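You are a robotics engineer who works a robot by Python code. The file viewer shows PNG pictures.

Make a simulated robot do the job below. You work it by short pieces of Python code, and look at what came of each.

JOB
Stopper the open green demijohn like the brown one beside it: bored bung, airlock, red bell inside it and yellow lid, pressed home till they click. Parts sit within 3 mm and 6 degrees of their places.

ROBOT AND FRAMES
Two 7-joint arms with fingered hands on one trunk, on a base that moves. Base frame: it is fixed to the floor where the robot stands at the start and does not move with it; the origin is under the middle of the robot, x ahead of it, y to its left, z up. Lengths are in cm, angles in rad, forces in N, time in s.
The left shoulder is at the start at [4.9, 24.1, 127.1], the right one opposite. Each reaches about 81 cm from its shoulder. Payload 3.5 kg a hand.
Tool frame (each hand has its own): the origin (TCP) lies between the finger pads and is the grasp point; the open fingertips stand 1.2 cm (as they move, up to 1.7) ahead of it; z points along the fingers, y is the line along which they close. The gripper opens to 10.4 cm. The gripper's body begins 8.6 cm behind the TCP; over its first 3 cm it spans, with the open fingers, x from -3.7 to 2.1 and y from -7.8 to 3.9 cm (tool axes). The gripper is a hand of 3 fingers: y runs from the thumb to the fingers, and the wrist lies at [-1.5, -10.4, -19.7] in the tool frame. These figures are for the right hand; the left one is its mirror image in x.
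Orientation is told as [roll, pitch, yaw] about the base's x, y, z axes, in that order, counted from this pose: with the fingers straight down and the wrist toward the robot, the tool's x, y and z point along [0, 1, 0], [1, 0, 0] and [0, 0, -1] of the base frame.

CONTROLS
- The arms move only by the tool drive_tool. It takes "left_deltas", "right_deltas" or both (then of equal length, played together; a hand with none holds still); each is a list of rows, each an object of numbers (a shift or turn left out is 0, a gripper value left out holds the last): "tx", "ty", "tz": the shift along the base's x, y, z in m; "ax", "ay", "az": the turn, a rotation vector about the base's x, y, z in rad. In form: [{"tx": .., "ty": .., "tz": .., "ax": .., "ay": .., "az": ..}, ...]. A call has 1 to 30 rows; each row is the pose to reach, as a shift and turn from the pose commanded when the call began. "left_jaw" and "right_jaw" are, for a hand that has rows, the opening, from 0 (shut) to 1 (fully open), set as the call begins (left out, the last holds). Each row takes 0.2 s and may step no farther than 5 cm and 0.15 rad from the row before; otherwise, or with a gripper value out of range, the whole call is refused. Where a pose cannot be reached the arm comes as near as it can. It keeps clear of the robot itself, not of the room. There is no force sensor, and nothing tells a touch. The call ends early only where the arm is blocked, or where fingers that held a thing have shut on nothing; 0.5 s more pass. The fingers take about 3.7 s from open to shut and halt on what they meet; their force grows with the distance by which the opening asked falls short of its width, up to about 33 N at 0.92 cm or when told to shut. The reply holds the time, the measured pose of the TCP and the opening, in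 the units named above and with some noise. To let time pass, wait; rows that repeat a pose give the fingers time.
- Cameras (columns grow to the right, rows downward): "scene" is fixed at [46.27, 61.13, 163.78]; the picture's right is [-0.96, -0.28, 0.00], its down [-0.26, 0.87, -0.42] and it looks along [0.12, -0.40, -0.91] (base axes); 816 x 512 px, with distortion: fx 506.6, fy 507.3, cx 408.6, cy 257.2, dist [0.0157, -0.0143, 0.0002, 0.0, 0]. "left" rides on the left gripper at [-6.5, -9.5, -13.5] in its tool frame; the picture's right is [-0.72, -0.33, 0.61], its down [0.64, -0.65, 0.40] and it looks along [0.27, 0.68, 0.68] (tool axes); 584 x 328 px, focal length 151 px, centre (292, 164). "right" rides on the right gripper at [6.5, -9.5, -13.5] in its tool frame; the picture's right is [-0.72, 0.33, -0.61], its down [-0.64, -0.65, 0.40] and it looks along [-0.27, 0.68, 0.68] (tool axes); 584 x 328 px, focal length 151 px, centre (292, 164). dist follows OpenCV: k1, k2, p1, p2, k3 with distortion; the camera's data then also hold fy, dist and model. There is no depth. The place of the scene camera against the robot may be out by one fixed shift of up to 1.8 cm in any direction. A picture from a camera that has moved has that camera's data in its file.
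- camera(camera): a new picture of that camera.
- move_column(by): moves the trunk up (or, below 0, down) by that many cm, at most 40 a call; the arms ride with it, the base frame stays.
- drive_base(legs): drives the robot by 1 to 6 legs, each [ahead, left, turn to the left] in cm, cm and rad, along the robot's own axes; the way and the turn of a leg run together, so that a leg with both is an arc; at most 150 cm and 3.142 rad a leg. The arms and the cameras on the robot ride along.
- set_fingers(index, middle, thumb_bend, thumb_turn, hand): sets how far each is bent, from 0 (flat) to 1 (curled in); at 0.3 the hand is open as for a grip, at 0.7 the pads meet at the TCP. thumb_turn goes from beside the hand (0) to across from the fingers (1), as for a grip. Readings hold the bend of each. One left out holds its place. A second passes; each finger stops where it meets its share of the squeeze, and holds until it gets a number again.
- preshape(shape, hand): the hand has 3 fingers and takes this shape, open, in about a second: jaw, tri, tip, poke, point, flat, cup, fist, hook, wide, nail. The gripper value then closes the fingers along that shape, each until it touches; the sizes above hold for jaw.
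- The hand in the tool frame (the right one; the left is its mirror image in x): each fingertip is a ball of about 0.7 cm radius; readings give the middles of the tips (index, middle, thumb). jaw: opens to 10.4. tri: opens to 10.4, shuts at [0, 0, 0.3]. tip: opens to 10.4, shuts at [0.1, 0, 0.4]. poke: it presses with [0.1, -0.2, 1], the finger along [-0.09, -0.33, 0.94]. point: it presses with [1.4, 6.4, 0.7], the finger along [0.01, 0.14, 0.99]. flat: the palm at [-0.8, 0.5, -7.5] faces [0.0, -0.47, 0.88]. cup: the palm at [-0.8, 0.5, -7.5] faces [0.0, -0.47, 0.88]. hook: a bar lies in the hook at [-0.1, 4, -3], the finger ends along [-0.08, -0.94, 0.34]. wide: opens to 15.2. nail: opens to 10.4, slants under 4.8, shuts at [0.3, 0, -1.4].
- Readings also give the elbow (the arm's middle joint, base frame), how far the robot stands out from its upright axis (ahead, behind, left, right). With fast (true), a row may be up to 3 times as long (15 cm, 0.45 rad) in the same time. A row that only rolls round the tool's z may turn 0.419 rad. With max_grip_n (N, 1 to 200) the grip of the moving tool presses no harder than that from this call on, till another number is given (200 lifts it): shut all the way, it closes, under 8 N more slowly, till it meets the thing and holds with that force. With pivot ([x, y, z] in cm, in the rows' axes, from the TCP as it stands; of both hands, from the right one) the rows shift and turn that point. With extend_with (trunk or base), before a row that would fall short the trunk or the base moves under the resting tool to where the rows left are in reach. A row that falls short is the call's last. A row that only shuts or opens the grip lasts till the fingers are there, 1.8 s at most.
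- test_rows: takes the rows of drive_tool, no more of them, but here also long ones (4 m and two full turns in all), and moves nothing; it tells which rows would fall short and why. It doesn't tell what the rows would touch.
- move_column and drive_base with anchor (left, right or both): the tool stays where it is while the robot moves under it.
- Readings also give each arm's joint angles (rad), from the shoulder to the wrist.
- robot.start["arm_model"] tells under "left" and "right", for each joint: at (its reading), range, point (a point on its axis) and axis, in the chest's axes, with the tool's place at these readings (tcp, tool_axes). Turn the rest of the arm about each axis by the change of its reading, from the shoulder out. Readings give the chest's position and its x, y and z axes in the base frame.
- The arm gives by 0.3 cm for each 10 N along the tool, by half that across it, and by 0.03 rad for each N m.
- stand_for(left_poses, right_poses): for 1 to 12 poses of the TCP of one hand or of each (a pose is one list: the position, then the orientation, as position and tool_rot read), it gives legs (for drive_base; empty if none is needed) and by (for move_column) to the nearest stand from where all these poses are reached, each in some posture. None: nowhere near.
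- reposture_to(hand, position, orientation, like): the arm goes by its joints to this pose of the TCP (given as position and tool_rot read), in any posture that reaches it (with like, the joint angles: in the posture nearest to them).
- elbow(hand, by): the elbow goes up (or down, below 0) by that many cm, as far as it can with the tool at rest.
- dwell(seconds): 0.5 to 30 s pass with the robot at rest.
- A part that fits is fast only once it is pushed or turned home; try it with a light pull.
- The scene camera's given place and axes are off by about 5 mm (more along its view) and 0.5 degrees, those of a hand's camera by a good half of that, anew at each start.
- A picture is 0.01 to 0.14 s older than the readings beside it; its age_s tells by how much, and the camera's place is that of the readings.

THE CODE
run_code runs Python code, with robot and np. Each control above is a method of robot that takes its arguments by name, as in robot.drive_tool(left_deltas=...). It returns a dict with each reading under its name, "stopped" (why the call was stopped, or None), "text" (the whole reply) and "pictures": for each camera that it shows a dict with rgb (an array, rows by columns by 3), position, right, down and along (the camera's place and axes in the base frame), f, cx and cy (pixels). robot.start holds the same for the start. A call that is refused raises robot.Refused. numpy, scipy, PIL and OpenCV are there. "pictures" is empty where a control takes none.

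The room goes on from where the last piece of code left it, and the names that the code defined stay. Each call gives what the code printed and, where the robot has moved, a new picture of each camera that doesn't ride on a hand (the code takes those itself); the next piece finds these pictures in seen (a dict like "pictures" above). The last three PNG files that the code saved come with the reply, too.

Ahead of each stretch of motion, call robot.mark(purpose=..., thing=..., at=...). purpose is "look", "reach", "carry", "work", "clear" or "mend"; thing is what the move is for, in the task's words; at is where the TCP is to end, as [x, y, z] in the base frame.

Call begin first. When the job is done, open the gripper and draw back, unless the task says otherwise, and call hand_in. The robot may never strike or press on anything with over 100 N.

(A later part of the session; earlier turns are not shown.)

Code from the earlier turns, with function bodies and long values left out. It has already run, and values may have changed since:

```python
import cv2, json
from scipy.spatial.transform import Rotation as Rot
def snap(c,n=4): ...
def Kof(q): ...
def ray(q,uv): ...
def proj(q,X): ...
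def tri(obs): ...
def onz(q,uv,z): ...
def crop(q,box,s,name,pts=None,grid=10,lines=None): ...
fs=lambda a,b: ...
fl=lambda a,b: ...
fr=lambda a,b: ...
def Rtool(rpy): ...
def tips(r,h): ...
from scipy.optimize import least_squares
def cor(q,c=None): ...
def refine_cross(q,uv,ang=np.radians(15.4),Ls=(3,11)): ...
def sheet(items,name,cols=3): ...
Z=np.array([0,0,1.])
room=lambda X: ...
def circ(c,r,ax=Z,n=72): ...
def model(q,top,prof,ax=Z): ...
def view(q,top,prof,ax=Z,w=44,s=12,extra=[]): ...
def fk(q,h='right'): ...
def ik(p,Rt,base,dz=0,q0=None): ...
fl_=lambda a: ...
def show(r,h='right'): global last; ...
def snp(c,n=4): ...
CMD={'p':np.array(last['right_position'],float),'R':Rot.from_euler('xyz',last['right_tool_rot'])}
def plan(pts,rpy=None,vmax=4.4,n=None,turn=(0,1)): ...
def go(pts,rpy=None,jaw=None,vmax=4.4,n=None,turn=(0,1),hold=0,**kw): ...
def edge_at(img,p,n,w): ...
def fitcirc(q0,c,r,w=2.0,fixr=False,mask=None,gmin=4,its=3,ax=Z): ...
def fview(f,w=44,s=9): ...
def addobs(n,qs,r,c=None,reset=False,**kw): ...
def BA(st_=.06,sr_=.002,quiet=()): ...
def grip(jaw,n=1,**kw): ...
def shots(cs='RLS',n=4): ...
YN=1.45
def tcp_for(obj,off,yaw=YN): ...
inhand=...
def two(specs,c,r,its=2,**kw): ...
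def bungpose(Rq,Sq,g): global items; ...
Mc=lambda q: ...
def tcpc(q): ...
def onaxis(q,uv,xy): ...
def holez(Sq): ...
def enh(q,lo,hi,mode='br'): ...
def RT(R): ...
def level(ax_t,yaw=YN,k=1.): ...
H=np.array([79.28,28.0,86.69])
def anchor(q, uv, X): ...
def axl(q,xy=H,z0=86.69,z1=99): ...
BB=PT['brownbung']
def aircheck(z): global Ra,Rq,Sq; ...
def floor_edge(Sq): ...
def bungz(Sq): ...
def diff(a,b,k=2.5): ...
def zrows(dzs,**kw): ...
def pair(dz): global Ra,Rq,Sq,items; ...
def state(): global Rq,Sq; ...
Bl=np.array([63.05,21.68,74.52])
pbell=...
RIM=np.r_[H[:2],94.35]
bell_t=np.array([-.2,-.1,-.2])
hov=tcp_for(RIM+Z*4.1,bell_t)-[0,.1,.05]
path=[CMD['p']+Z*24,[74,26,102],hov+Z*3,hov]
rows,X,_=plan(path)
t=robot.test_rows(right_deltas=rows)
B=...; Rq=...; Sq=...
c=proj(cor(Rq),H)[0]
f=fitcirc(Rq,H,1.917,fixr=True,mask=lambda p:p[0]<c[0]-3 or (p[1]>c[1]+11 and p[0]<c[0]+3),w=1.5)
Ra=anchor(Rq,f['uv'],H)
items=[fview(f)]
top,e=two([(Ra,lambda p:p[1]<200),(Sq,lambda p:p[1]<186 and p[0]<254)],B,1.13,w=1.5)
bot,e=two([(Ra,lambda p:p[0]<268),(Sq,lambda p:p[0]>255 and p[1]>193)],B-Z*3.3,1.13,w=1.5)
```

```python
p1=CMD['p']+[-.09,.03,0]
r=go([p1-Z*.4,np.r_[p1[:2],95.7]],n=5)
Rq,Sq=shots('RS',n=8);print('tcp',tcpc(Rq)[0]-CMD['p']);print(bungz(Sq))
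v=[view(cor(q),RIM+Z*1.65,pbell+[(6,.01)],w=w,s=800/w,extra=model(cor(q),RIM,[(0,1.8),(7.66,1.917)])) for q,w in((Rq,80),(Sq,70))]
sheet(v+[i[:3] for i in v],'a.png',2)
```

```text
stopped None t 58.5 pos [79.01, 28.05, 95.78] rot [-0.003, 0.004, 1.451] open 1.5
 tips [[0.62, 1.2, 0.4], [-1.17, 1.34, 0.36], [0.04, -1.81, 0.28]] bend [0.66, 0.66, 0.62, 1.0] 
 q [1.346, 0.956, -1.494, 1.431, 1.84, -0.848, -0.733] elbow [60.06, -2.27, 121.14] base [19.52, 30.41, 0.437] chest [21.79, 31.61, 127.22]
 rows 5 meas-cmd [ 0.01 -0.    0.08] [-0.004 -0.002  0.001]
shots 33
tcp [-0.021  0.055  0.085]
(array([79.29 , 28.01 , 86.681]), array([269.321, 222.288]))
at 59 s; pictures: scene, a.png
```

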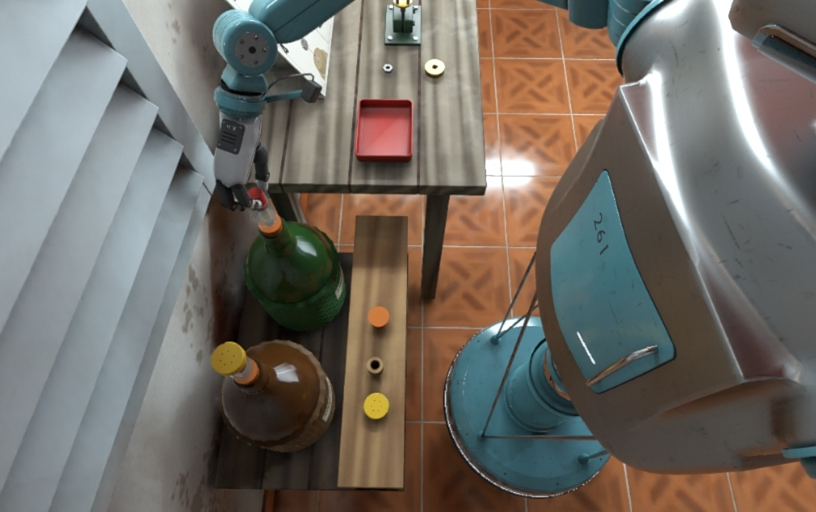

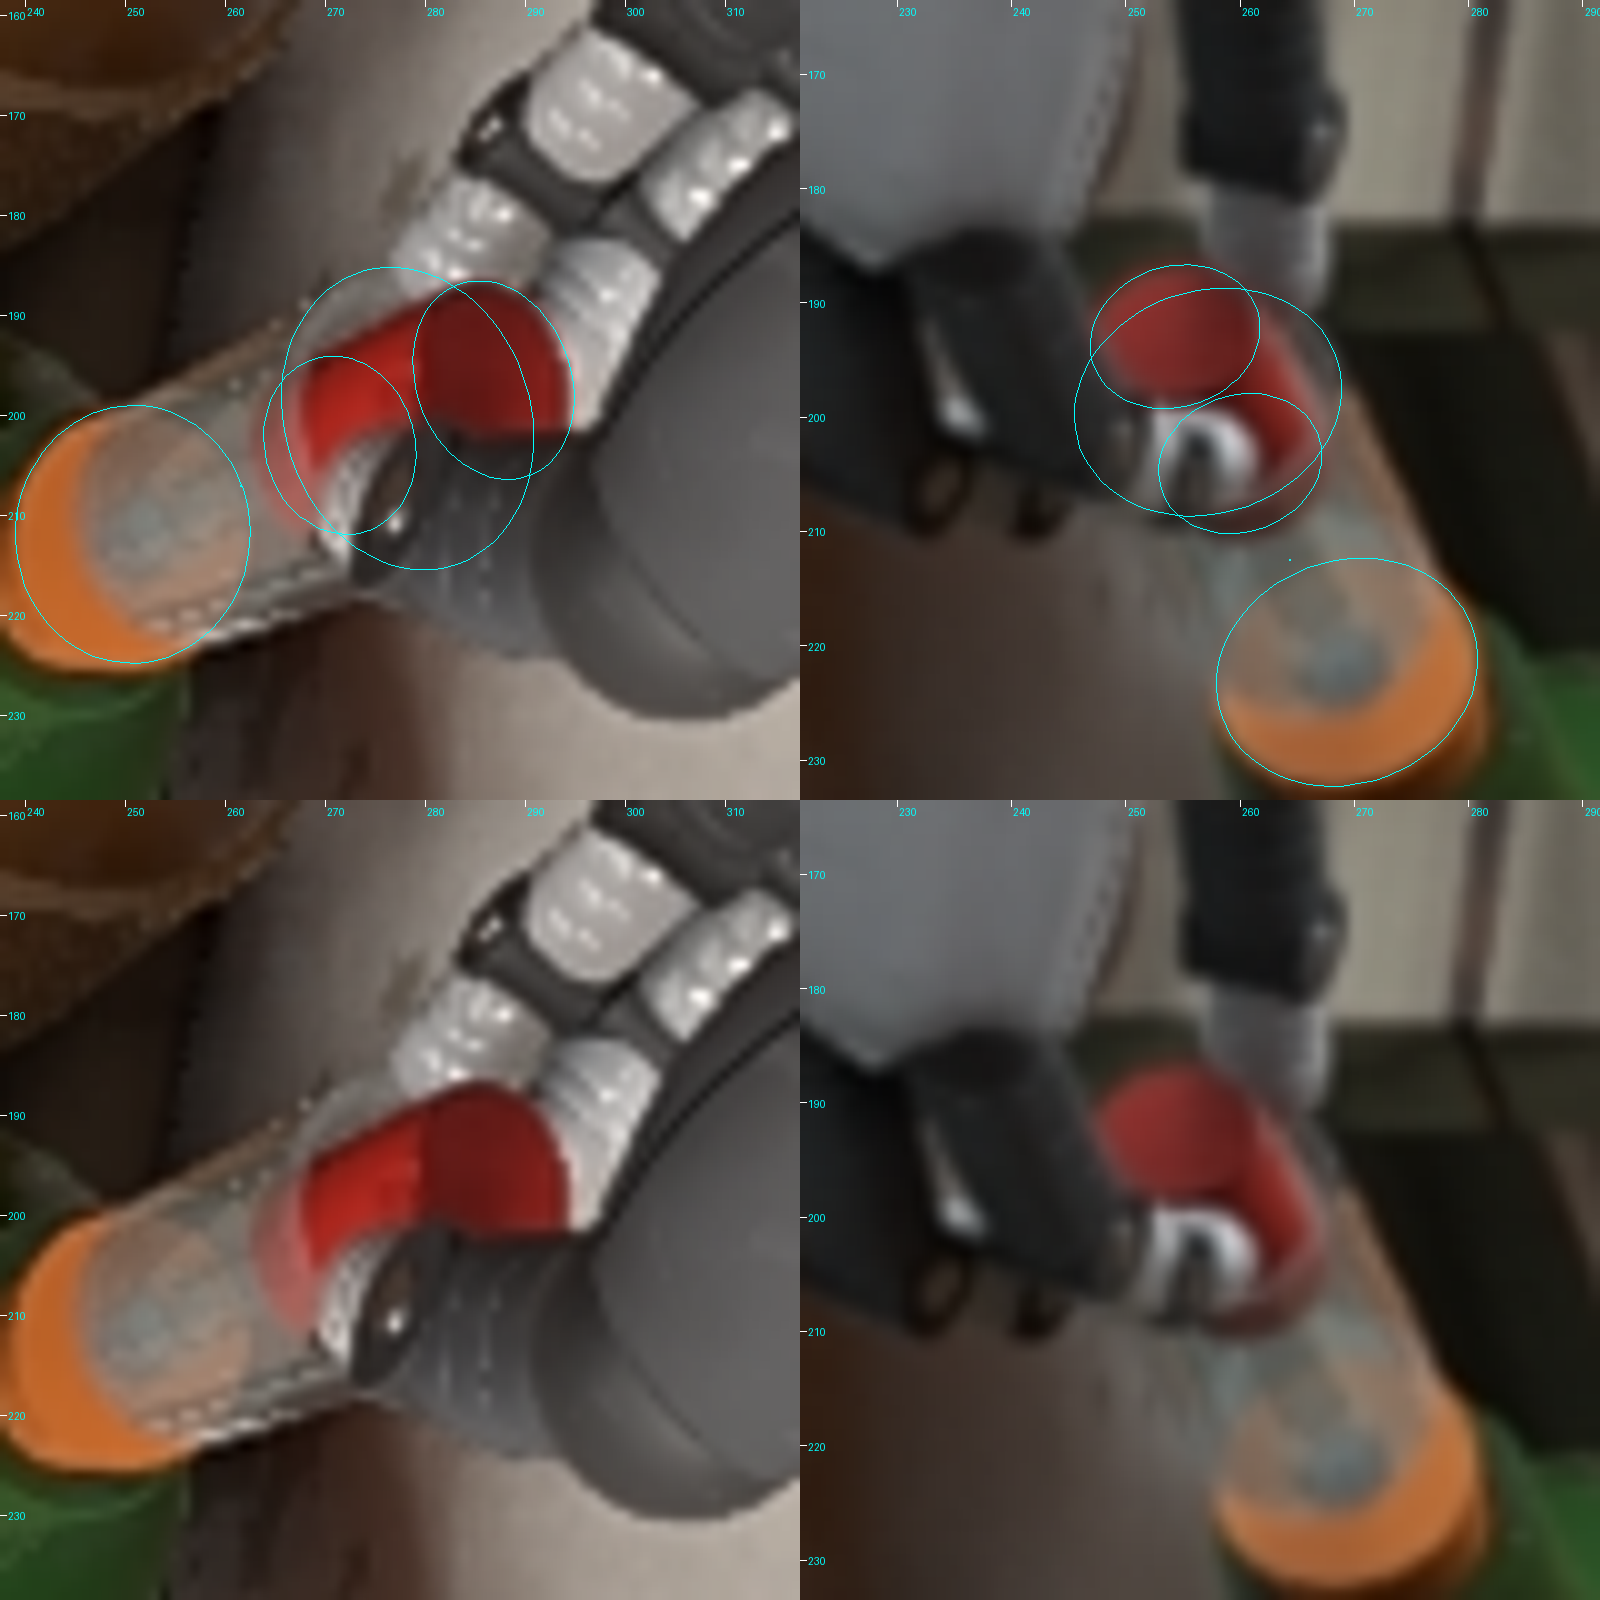

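```python
robot.mark(purpose='clear',thing='red bell',at=fl_(CMD['p']+Z*2))
r=zrows([0,0,0,.3,1.1,1.8,2.0],right_jaw=4.0/10.4)
Rq,Sq=shots('RS',n=10);print('tcp',tcpc(Rq)[0]-CMD['p']);print(bungz(Sq))
def anch(Rq):
    c=proj(cor(Rq),H)[0]
    f=fitcirc(Rq,H,1.917,fixr=True,mask=lambda p:p[0]<c[0]-3 or (p[1]>c[1]+11 and p[0]<c[0]+3),w=1.5);return anchor(Rq,f['uv'],H)
Ra=anch(Rq)
pbell=[(0,1.13),(3.35,1.13)]
v=[view(cor(q),np.r_[H[:2],93.2],pbell,w=w,s=800/w,extra=model(cor(q),RIM,[(0,1.8),(7.66,1.917)])) for q,w in((Ra,66),(Sq,57))]
sheet(v+[i[:3] for i in v],'a.png',2)
```

```text
stopped None t 61.2 pos [79.08, 28.08, 97.73] rot [0.0, 0.004, 1.448] open 3.83
 tips [[0.57, 2.82, 0.35], [-1.06, 2.66, 0.45], [-0.01, -2.77, 0.34]] bend [0.54, 0.55, 0.56, 1.0] 
 q [1.377, 0.97, -1.48, 1.457, 1.833, -0.885, -0.702] elbow [60.35, -2.47, 122.04] base [19.52, 30.41, 0.437] chest [21.78, 31.61, 127.22]
 meas-cmd [0.08 0.03 0.03]
shots 34
tcp [-0.055  0.077  0.061]
(array([79.29 , 28.01 , 86.682]), array([269.319, 222.289]))
anchor [0.034 0.043 0.024]
at 61 s; pictures: scene, a.png
```

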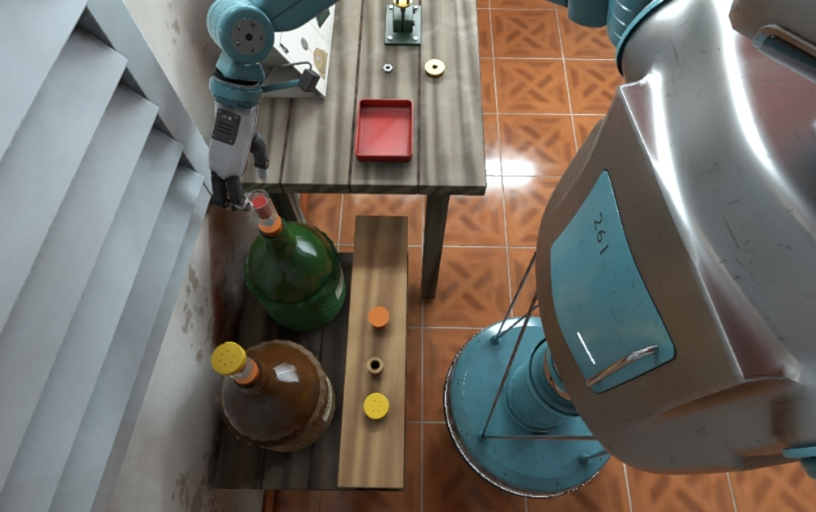

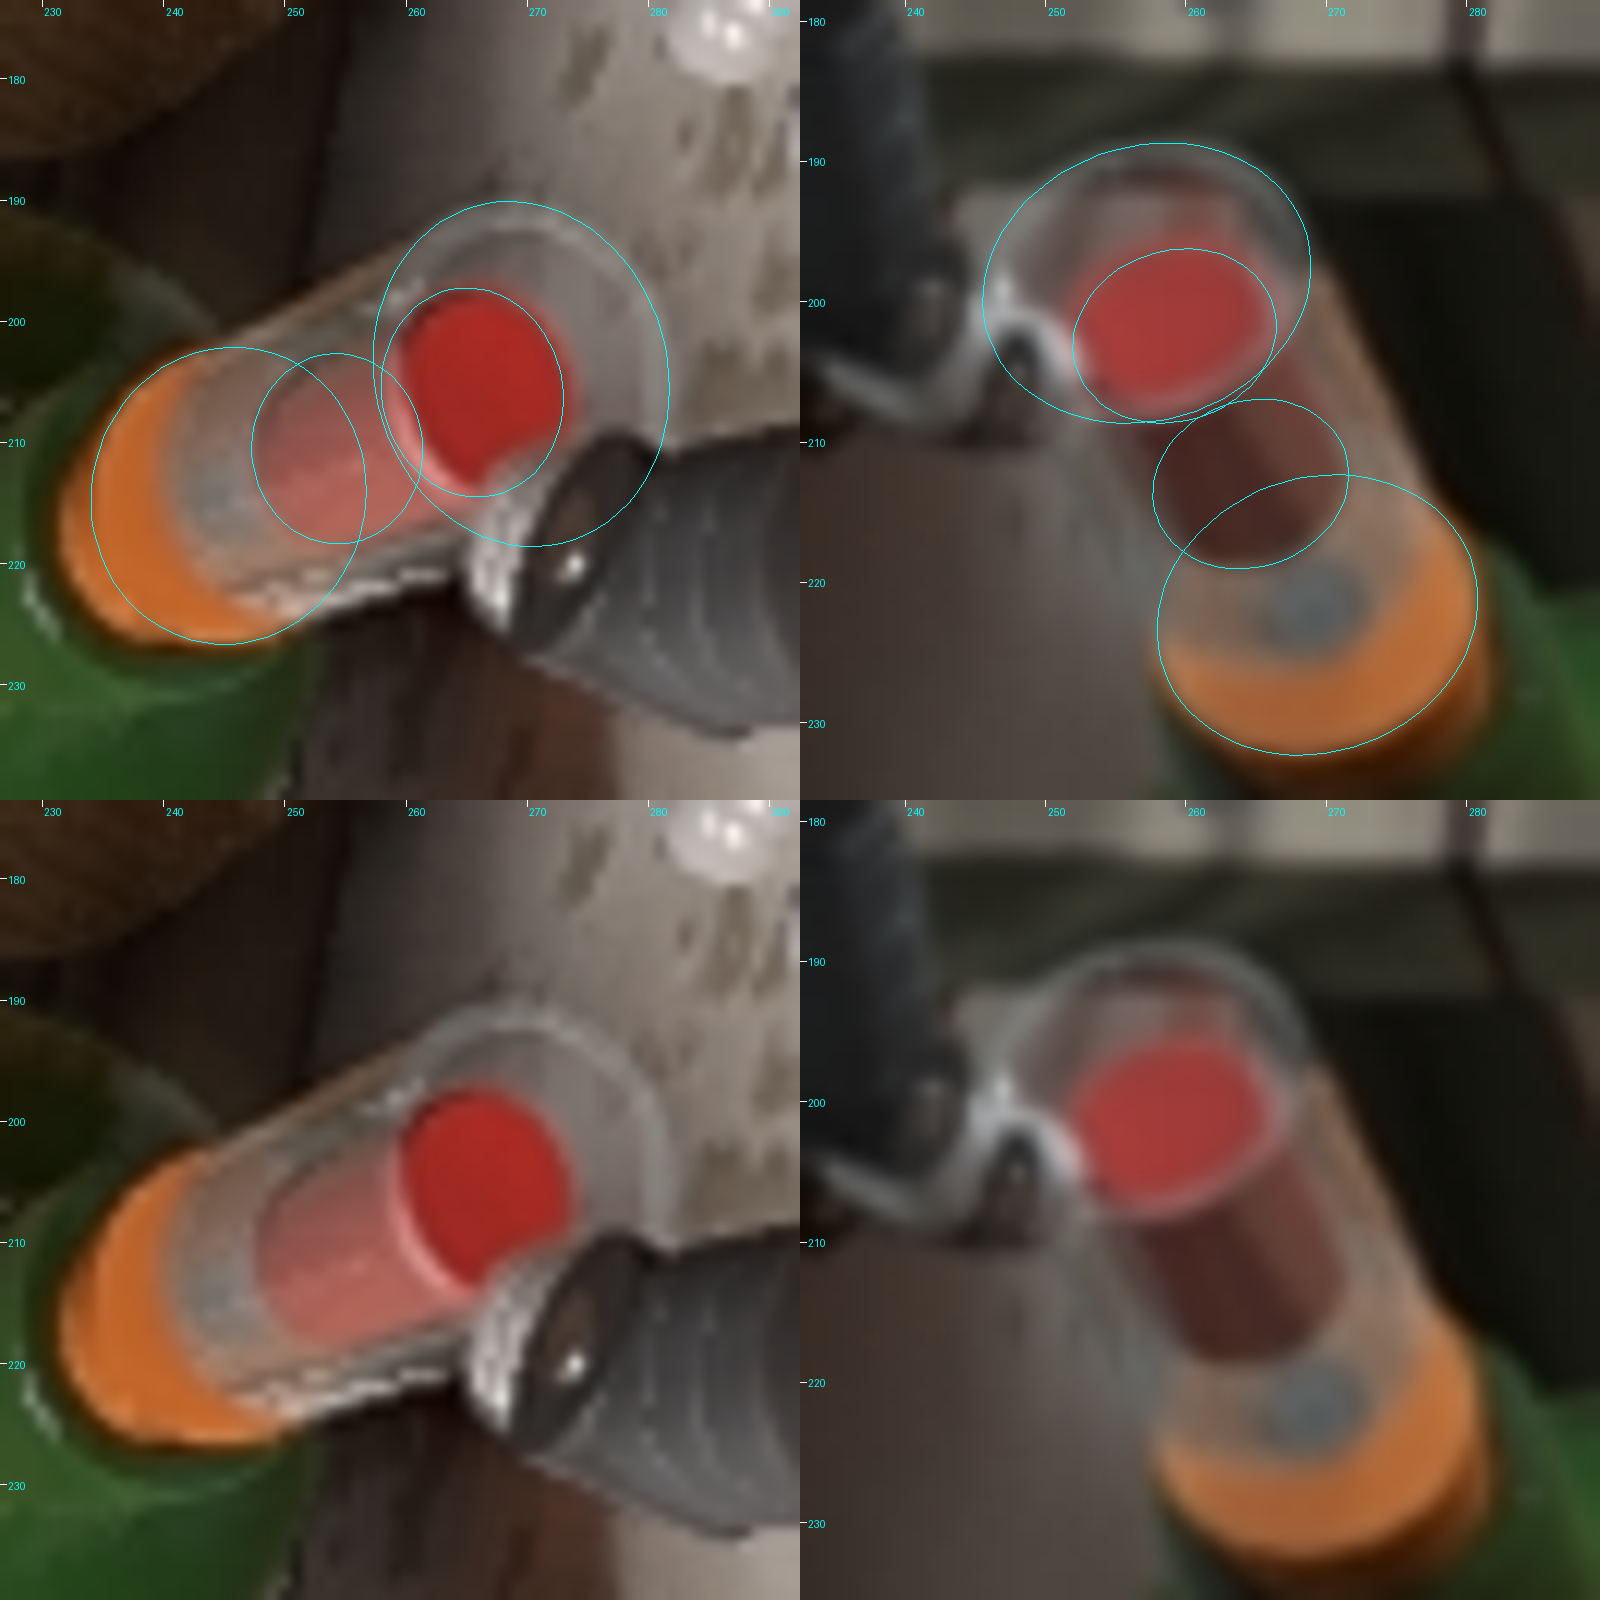

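```python
def bellz(Sq):
    f=fitcirc(Sq,np.r_[H[:2],89.9],1.13,fixr=True,mask=lambda p:p[1]>213 ,w=1.5);return onaxis(f['q'],f['uv'],H),f['uv']
print(bellz(Sq));SB=Sq
items=[]
top,e=two([(Ra,lambda p:p[1]<208 and p[0]>261),(Sq,lambda p:p[1]<201)],np.r_[H[:2],93.35],1.11,w=1.5);print('top',top-H,e)
bot,e=two([(Ra,lambda p:p[0]<253),(Sq,lambda p:p[1]>213)],np.r_[H[:2],89.9],1.13,w=1.5);print('bot',bot-H,e)
robot.mark(purpose='work',thing='red bell',at=fl_(tcp_for(top,[.1,-.2,1])))
r=robot.preshape(shape='poke',hand='right');show(r)
Rq,Sq=shots('RS',n=6);Ra=anch(Rq)
T=tips(last,'right');print(T)
v=[view(cor(q),RIM+Z*4,[(0,.01),(4,1.8),(4.95,1.13),(11.66,1.917)],w=w,s=800/w) for q,w in((Ra,90),(Sq,80))]
for i in v:i[3]['pts']=proj(i[0],T)
sheet(v,'a.png',2)
```

```text
(array([79.263, 27.983, 89.933]), array([264.628, 212.643]))
top [0.076 0.017 6.579] [array([0.1, 0. ]), array([0.1, 0. ])]
bot [ 0.017 -0.043  3.186] [array([-0., -0.]), array([-0., -0.])]
stopped None t 62.8 pos [79.07, 28.1, 97.7] rot [-0.002, 0.004, 1.453] open 0.0
 tips [[0.2, 0.49, 0.39], [-0.9, -0.34, -4.15], [1.1, 0.16, -3.91]] bend [0.69, 0.9, 1.0, 0.94] 
 q [1.377, 0.97, -1.48, 1.457, 1.834, -0.885, -0.702] elbow [60.35, -2.47, 122.04] base [19.52, 30.41, 0.437] chest [21.78, 31.6, 127.22]
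shots 35
anchor [0.032 0.036 0.022]
[[ 78.93   28.608  97.308]
 [ 79.918  27.674 101.853]
 [ 77.991  28.405 101.607]]
at 63 s; pictures: scene, a.png
```

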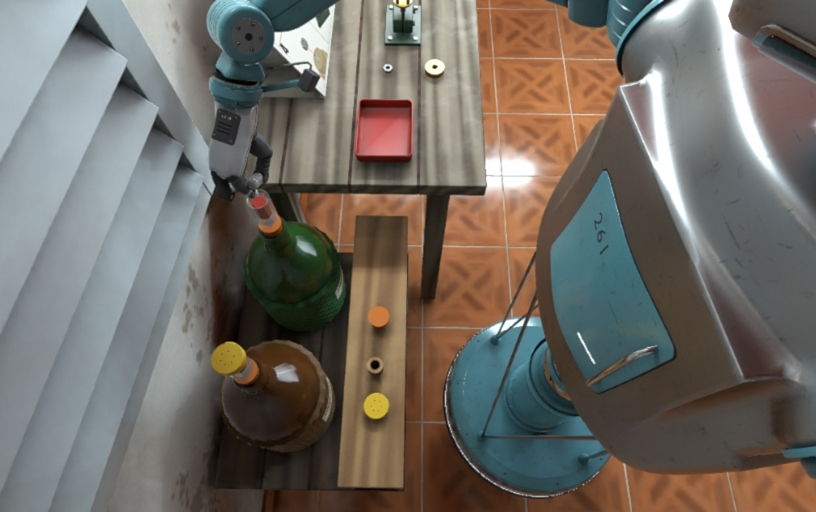

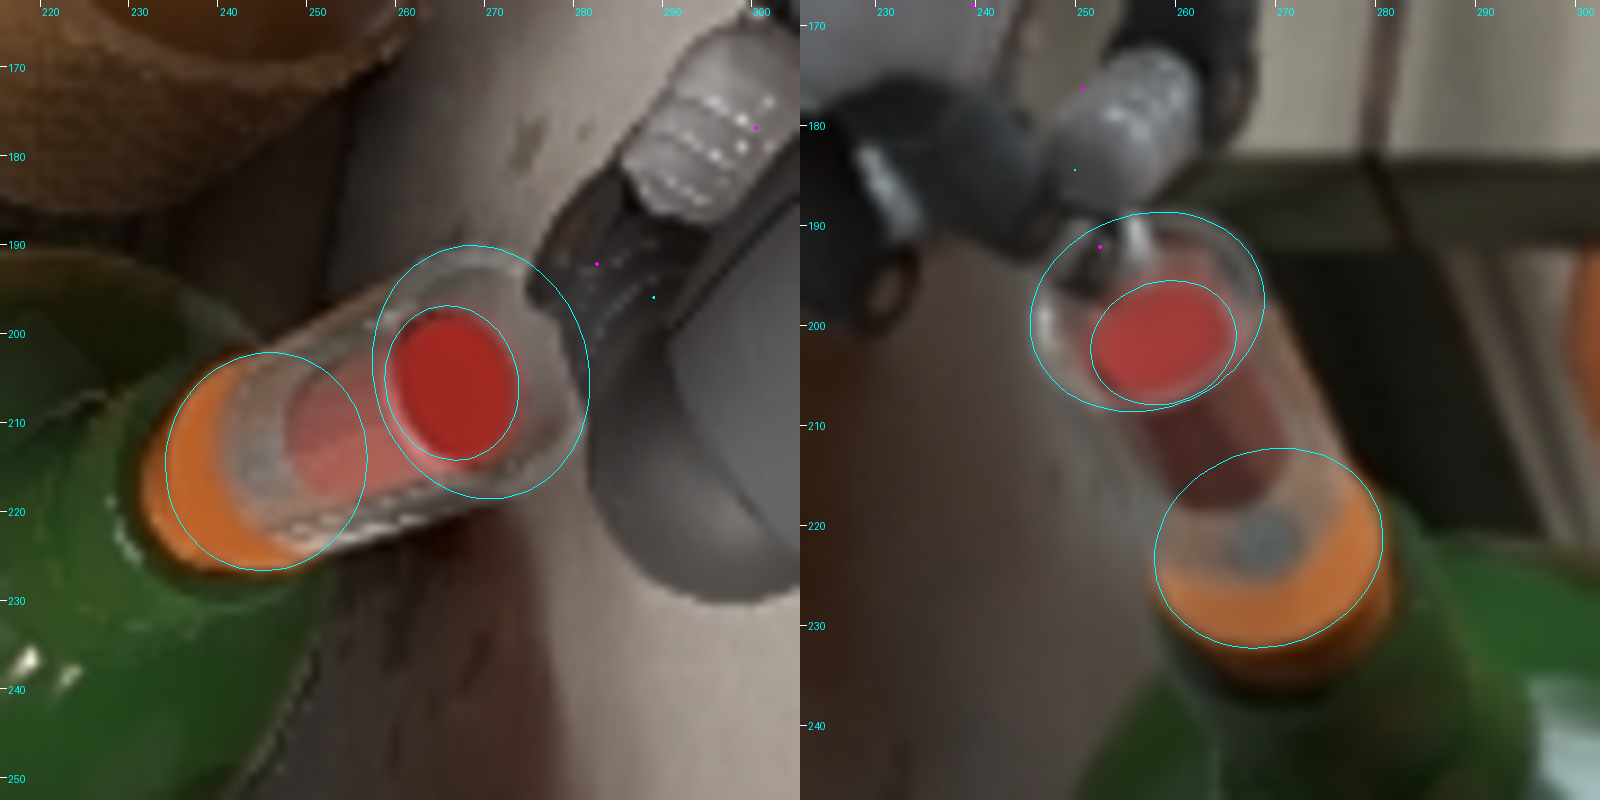

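```python
Rn=Rot.from_euler('xyz',[0,-.15,YN]);ball=np.array([.2,.49,.39])
pc=np.r_[H[:2],93.9]-RT(Rn)@ball-[0,.06,.05];print(pc)
r=go([pc+Z*2.6,pc+Z*1.5,pc],Rn,n=6,turn=(0,.45))
def pk():
    global Rq,Sq,Ra
    Rq,Sq=shots('RS',n=10);print('tcp',tcpc(Rq)[0]-CMD['p']);print('bung',bungz(Sq),'bell',bellz(Sq));Ra=anch(Rq)
    T=tips(last,'right');print(T[0])
    v=[view(cor(q),RIM+Z*2,[(0,.01),(2,1.8),(9.66,1.917)],w=w,s=600/w) for q,w in((Ra,75),(Sq,60))]
    for i in v:i[3]['pts']=proj(i[0],T)
    sheet(v+[(diff(Sq,SB),)+v[1][1:3]],'a.png',3)
pk()
```

```text
[79.413 27.377 94.162]
stopped None t 64.3 pos [79.47, 27.43, 94.43] rot [0.005, -0.148, 1.45] open 0.0
 tips [[0.31, -0.04, 0.26], [-0.88, -0.37, -4.69], [0.6, -0.28, -4.13]] bend [0.71, 0.93, 1.0, 1.0] 
 q [1.192, 0.997, -1.375, 1.388, 2.021, -0.763, -0.977] elbow [59.0, -3.81, 119.06] base [19.52, 30.41, 0.437] chest [21.76, 31.6, 127.22]
 rows 6 meas-cmd [0.06 0.05 0.27] [-0.001  0.005  0.001]
shots 36
tcp [-0.121  0.264  0.079]
bung (array([79.288, 28.008, 86.683]), array([269.332, 222.278])) bell (array([79.337, 28.058, 90.107]), array([263.754, 212.389]))
anchor [ 0.099 -0.018  0.027]
[79.161 27.466 94.168]
at 65 s; pictures: scene, a.png
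```

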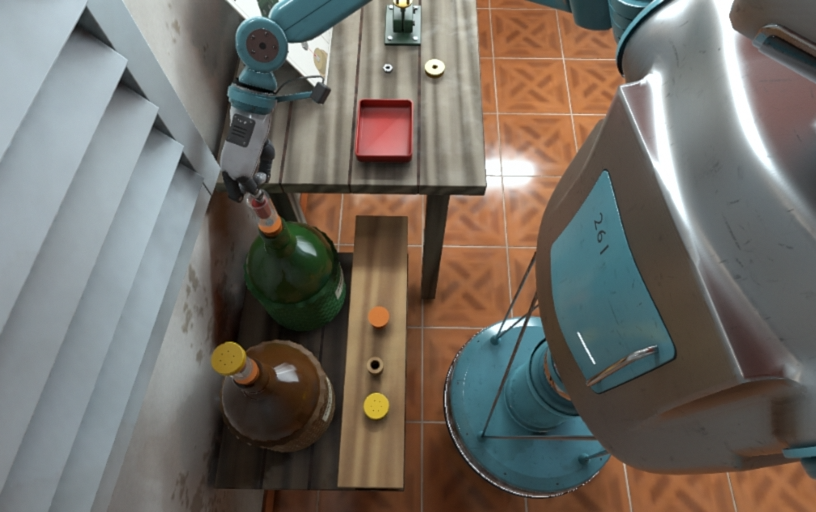

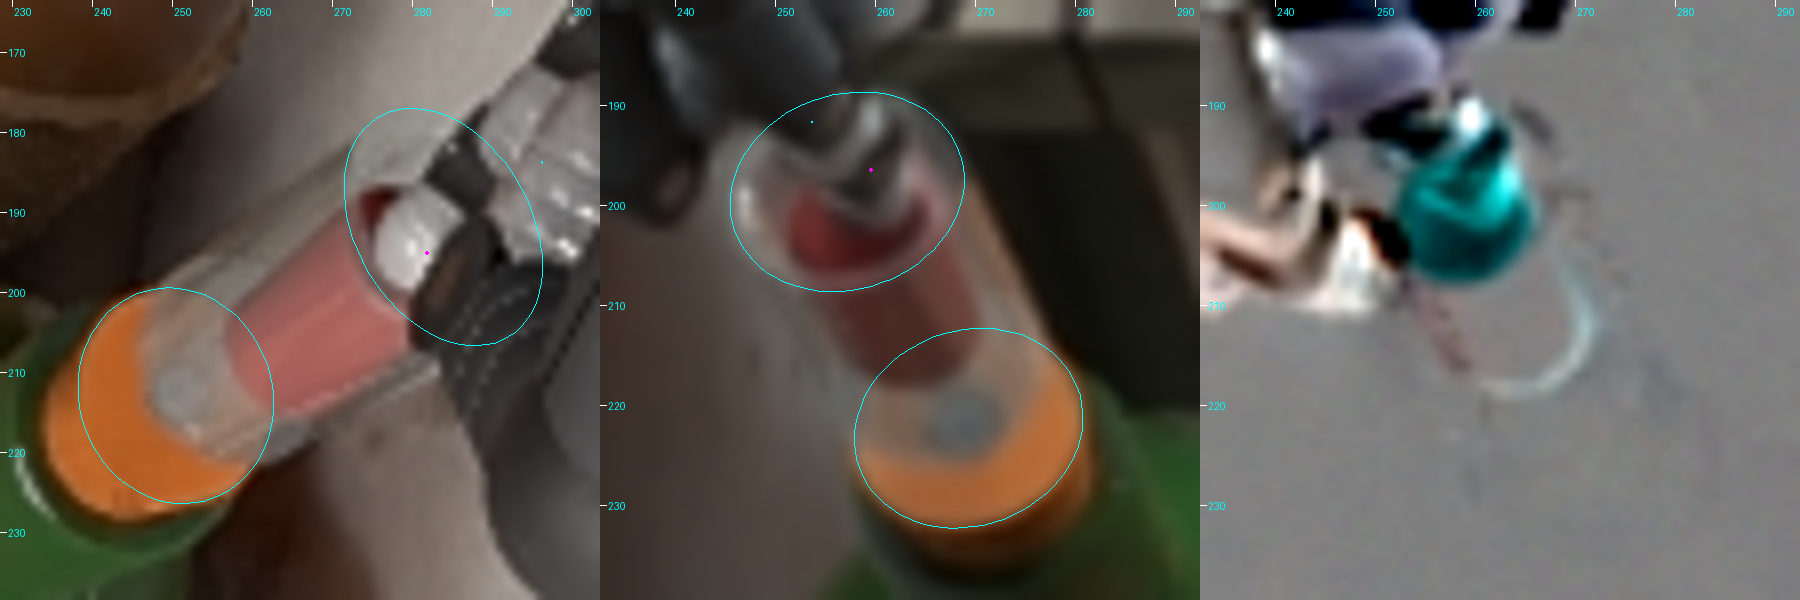

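```python
p0=CMD['p'].copy();d=np.array([.12,.6,0])
W=[Z*.5,Z*.75+d*.4,Z*.65+d,Z*.25+d,-Z*.1+d,-Z*.35+d]
r=robot.drive_tool(right_deltas=[dict(zip(['tx','ty','tz'],fl_(w/100))) for w in W]);CMD['p']=p0+W[-1];show(r);print(np.array(r['right_position'])-CMD['p'])
pk()
```

```text
stopped None t 66.2 pos [79.65, 28.14, 94.26] rot [0.001, -0.154, 1.451] open 0.0
 tips [[0.3, 0.03, 0.21], [-0.88, -0.37, -4.69], [0.6, -0.28, -4.13]] bend [0.71, 0.93, 1.0, 1.0] 
 q [1.222, 0.984, -1.419, 1.384, 2.039, -0.742, -0.977] elbow [59.26, -3.28, 119.12] base [19.51, 30.41, 0.437] chest [21.79, 31.69, 127.11]
[0.117 0.163 0.448]
shots 37
tcp [-0.062  0.246  0.475]
bung (array([79.291, 28.012, 86.671]), array([269.325, 222.321])) bell (array([79.184, 27.903, 90.238]), array([264.796, 211.415]))
anchor [-0.007  0.017  0.006]
[79.359 28.237 94.057]
at 66 s; pictures: scene, a.png
```

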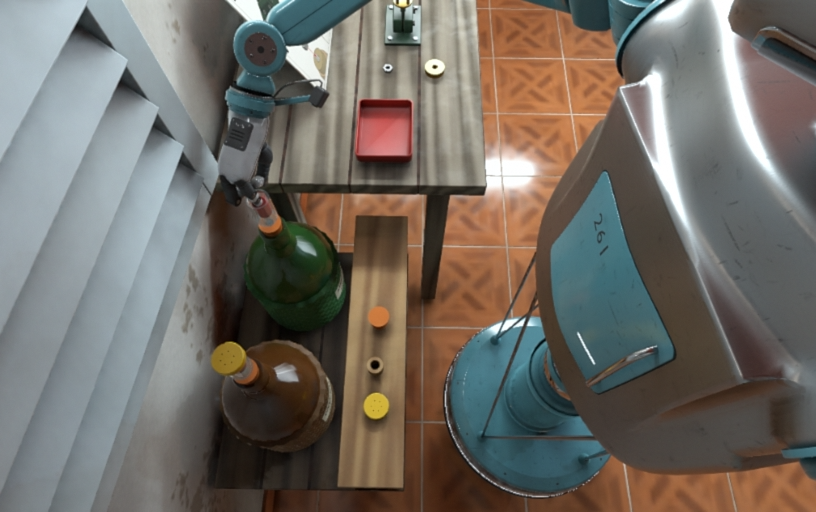

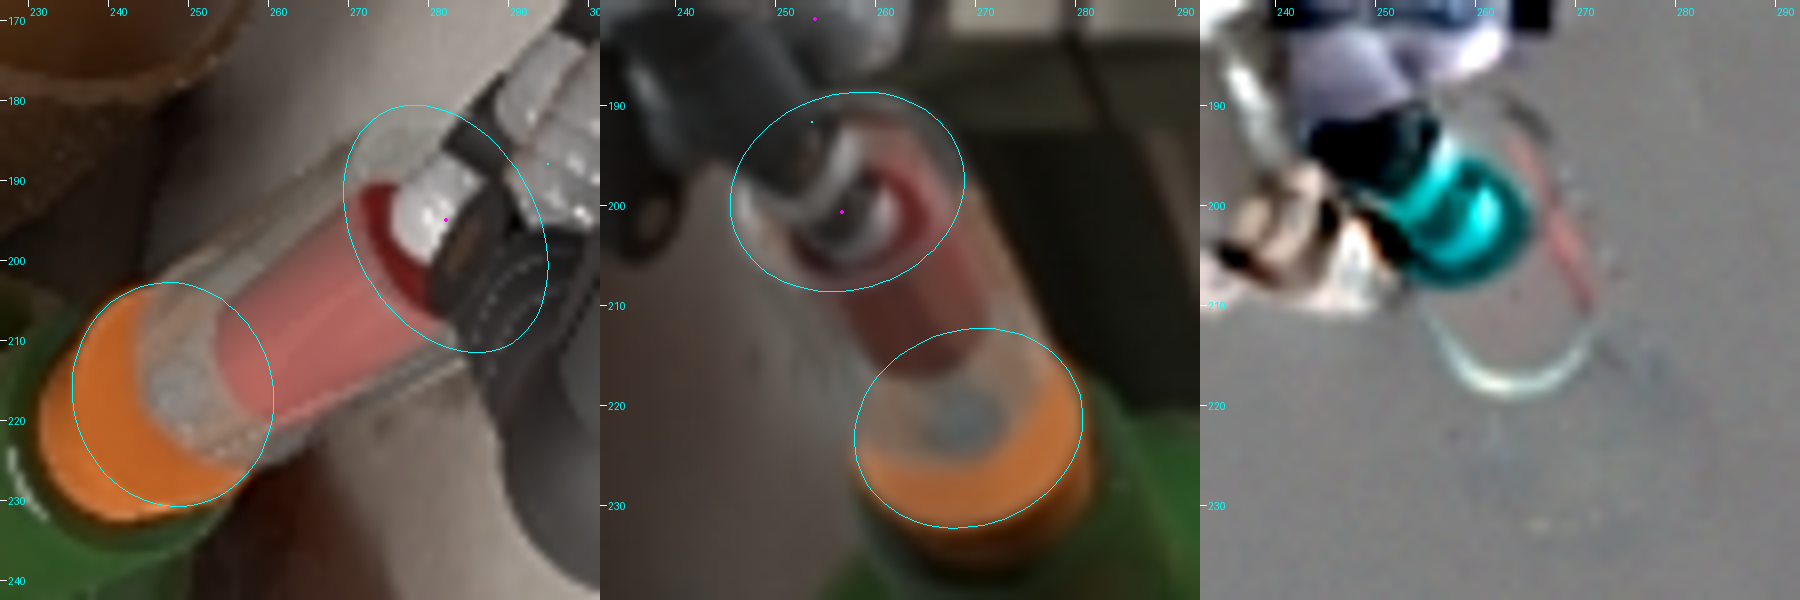

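```python
def red(q):
    a=q['rgb'].astype(float)+5;v=np.log(a[...,0]*a[...,2]**.5/a[...,1]**1.5)
    o=dict(q);o['rgb']=np.repeat((np.clip((v+.05)/.7,0,1)*255).astype(np.uint8)[...,None],3,2);return o
def outline(q,top,bot,r1,r2):
    ax=top-bot;P=np.vstack([proj(q,circ(top,r1,ax,48)),proj(q,circ(bot,r2,ax,48))])
    return P[cv2.convexHull(P.astype(np.float32),returnPoints=False)[:,0]]
def sdist(Hl,E):
    A=Hl;Bv=np.roll(Hl,-1,0)-A;Ln=np.linalg.norm(Bv,axis=1);k=Ln>1e-4;A=A[k];n=np.c_[Bv[k,1],-Bv[k,0]]/Ln[k,None]
    n*=np.sign(((A-A.mean(0))*n).sum(1))[:,None];return ((E[:,None]-A)*n).sum(2).max(1)
def fitcyl(specs,top,bot,r1,r2,L,w=1.5,gmin=5):
    global items
    x=np.r_[(top+bot)/2,0,0]
    def ends(x):
        a=np.r_[x[3:],1];a/=np.linalg.norm(a);return x[:3]+a*L/2,x[:3]-a*L/2
    for it in range(3):
        EE=[]
        for q0,m in specs:
            q=cor(q0);Hl=outline(q,*ends(x),r1,r2);C=np.vstack([Hl,Hl[:1]]);s=np.r_[0,np.cumsum(np.linalg.norm(np.diff(C,axis=0),axis=1))];t=np.arange(0,s[-1],.8)
            P=np.c_[np.interp(t,s,C[:,0]),np.interp(t,s,C[:,1])];T_=np.roll(P,-1,0)-np.roll(P,1,0);img=q['rgb'].astype(float);E=[]
            for p,tt in zip(P,T_):
                if m and not m(p):continue
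                e,g=edge_at(img,p,np.array([-tt[1],tt[0]])/np.linalg.norm(tt),w if it==0 else 1.1)
                if e is not None and g>gmin:E.append(e)
            EE.append((q,np.array(E)))
        x=least_squares(lambda x:np.r_[np.concatenate([sdist(outline(q,*ends(x),r1,r2),E) for q,E in EE]),x[3:]*2],x,loss='soft_l1',f_scale=.2,diff_step=1e-5).x
    t,b=ends(x);items=[]
    for q,E in EE:
        v=view(q,t,[(0,r1),(L,r2)],t-b,w=56,s=12);v[3]['pts']=E;items.append(v)
    print('top',t-H,'bot',b-H,'tilt deg',np.degrees(x[3:]));return t,b
t_,b_=fitcyl([(anch(R35),lambda p:not(256<p[0]<263)),(S35,lambda p:not(201<p[1]<209))],np.r_[H[:2],93.3],np.r_[H[:2],89.9],1.12,1.12,3.4);it0=items
t_,b_=fitcyl([(Ra,lambda p:p[0]<267 or (p[1]>211 and p[0]<278)),(Sq,lambda p:p[1]>209 or (p[0]>266.5))],np.r_[H[:2],93.3]+[0,-.15,0],np.r_[H[:2],89.9]+[0,-.15,0],1.12,1.12,3.4)
sheet(it0+items,'a.png',2)
```

```text
anchor [0.032 0.036 0.022]
top [0.148 0.    6.531] bot [ 0.016 -0.044  3.134] tilt deg [2.222 0.743]
top [-0.03  -0.052  6.507] bot [ 0.156 -0.311  3.122] tilt deg [-3.158  4.38 ]
at 66 s; pictures: a.png
```

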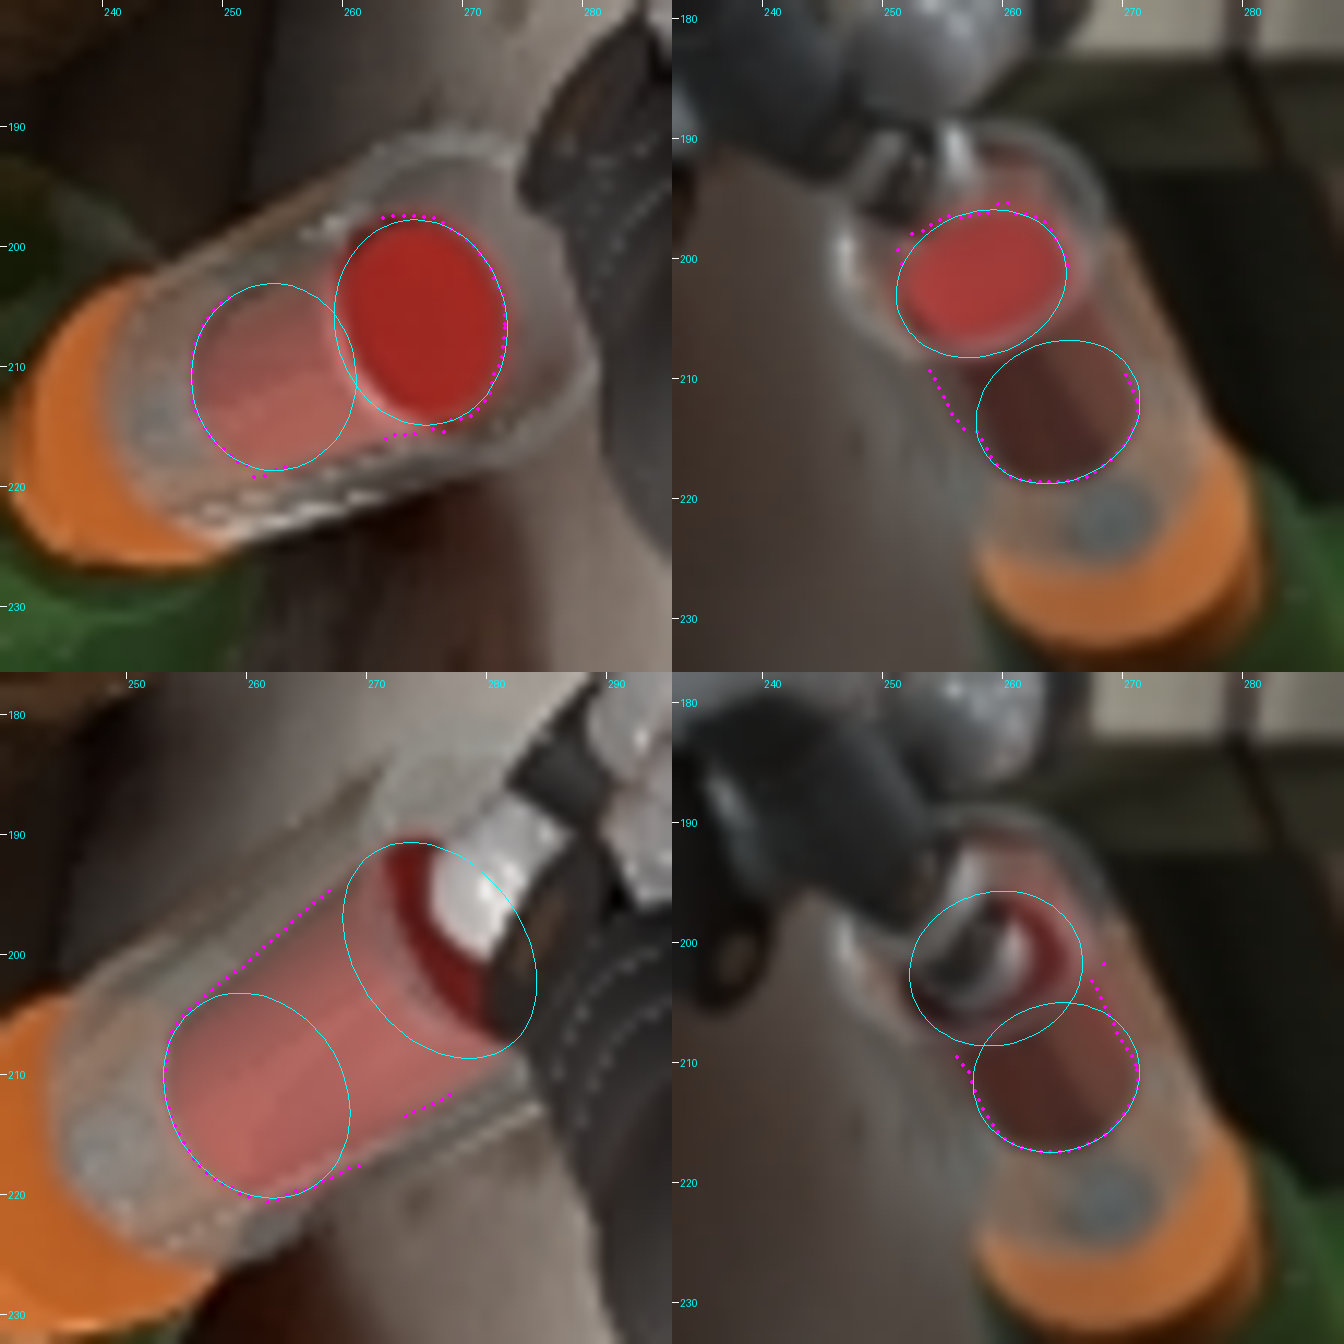

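```python
robot.mark(purpose='clear',thing='red bell',at=fl_(CMD['p']+Z*4.5))
r=zrows([.3,.6,1.2,2.6,4.0,4.5])
Rq,Sq=shots('RS',n=10);Ra=anch(Rq);print('bung',bungz(Sq),'bell',bellz(Sq))
c=proj(cor(Ra),np.r_[H[:2],92.0])[0];print(c)
t_,b_=fitcyl([(Ra,lambda p:not(c[0]-4<p[0]<c[0]+2)),(Sq,lambda p:not(201<p[1]<209))],np.r_[H[:2],93.3],np.r_[H[:2],89.9],1.12,1.12,3.45)
sheet(items+[(diff(Sq,SB),)+items[1][1:3]],'a.png',3)
its=[]
for q in(R4,R8,R14,R34):
    cb=proj(cor(q),BB)[0]
    f=fitcirc(q,BB+[.15,-.1,0],1.917,fixr=True,w=1.5);qa=anchor(q,f['uv'],BB)
    c=proj(cor(qa),BB+Z*3.15)[0];d=cb-c;d/=np.linalg.norm(d)
    g=fitcirc(qa,BB+Z*3.15,1.12,fixr=True,w=1.5,mask=lambda p:(p-c)@d>.3)
    c2=proj(cor(qa),BB+Z*1.87)[0]
    g2=fitcirc(qa,BB+Z*1.87,1.76,fixr=True,w=1.5,mask=lambda p:(p-c2)@d>.3,gmin=2)
    print('brown bell',onaxis(g['q'],g['uv'],BB)-BB,'floor',onaxis(g['q'],g2['uv'],BB)-BB);its+=[fview(f),fview(g),fview(g2)]
sheet(its,'b.png',3)
```

```text
stopped None t 67.9 pos [79.47, 27.94, 98.36] rot [0.005, -0.151, 1.449] open 0.0
 tips [[0.17, 0.04, 0.29], [-0.88, -0.37, -4.69], [0.6, -0.28, -4.13]] bend [0.71, 0.93, 1.0, 1.0] 
 q [1.293, 1.026, -1.401, 1.452, 1.998, -0.806, -0.88] elbow [59.23, -4.5, 121.37] base [19.52, 30.41, 0.437] chest [21.84, 31.69, 127.1]
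 meas-cmd [-0.06 -0.04  0.05]
shots 38
anchor [ 0.044 -0.06  -0.012]
bung (array([79.29 , 28.01 , 86.682]), array([269.323, 222.285])) bell (array([79.278, 27.997, 89.908]), array([264.55 , 212.771]))
[254.325 212.01 ]
top [0.086 0.061 6.513] bot [ 0.071 -0.051  3.064] tilt deg [0.234 1.848]
anchor [-0.176  0.028  0.037]
brown bell [-0.056  0.003  3.101] floor [ 0.024 -0.001  1.895]
anchor [-0.148  0.089  0.203]
brown bell [ 0.016 -0.001  3.166] floor [ 0.129 -0.006  1.958]
anchor [-0.163  0.048  0.06 ]
brown bell [-0.105  0.006  3.133] floor [-0.136  0.008  1.872]
anchor [-0.213  0.025  0.019]
brown bell [-0.142  0.007  3.166] floor [-0.101  0.005  1.871]
at 68 s; pictures: scene, b.png
```

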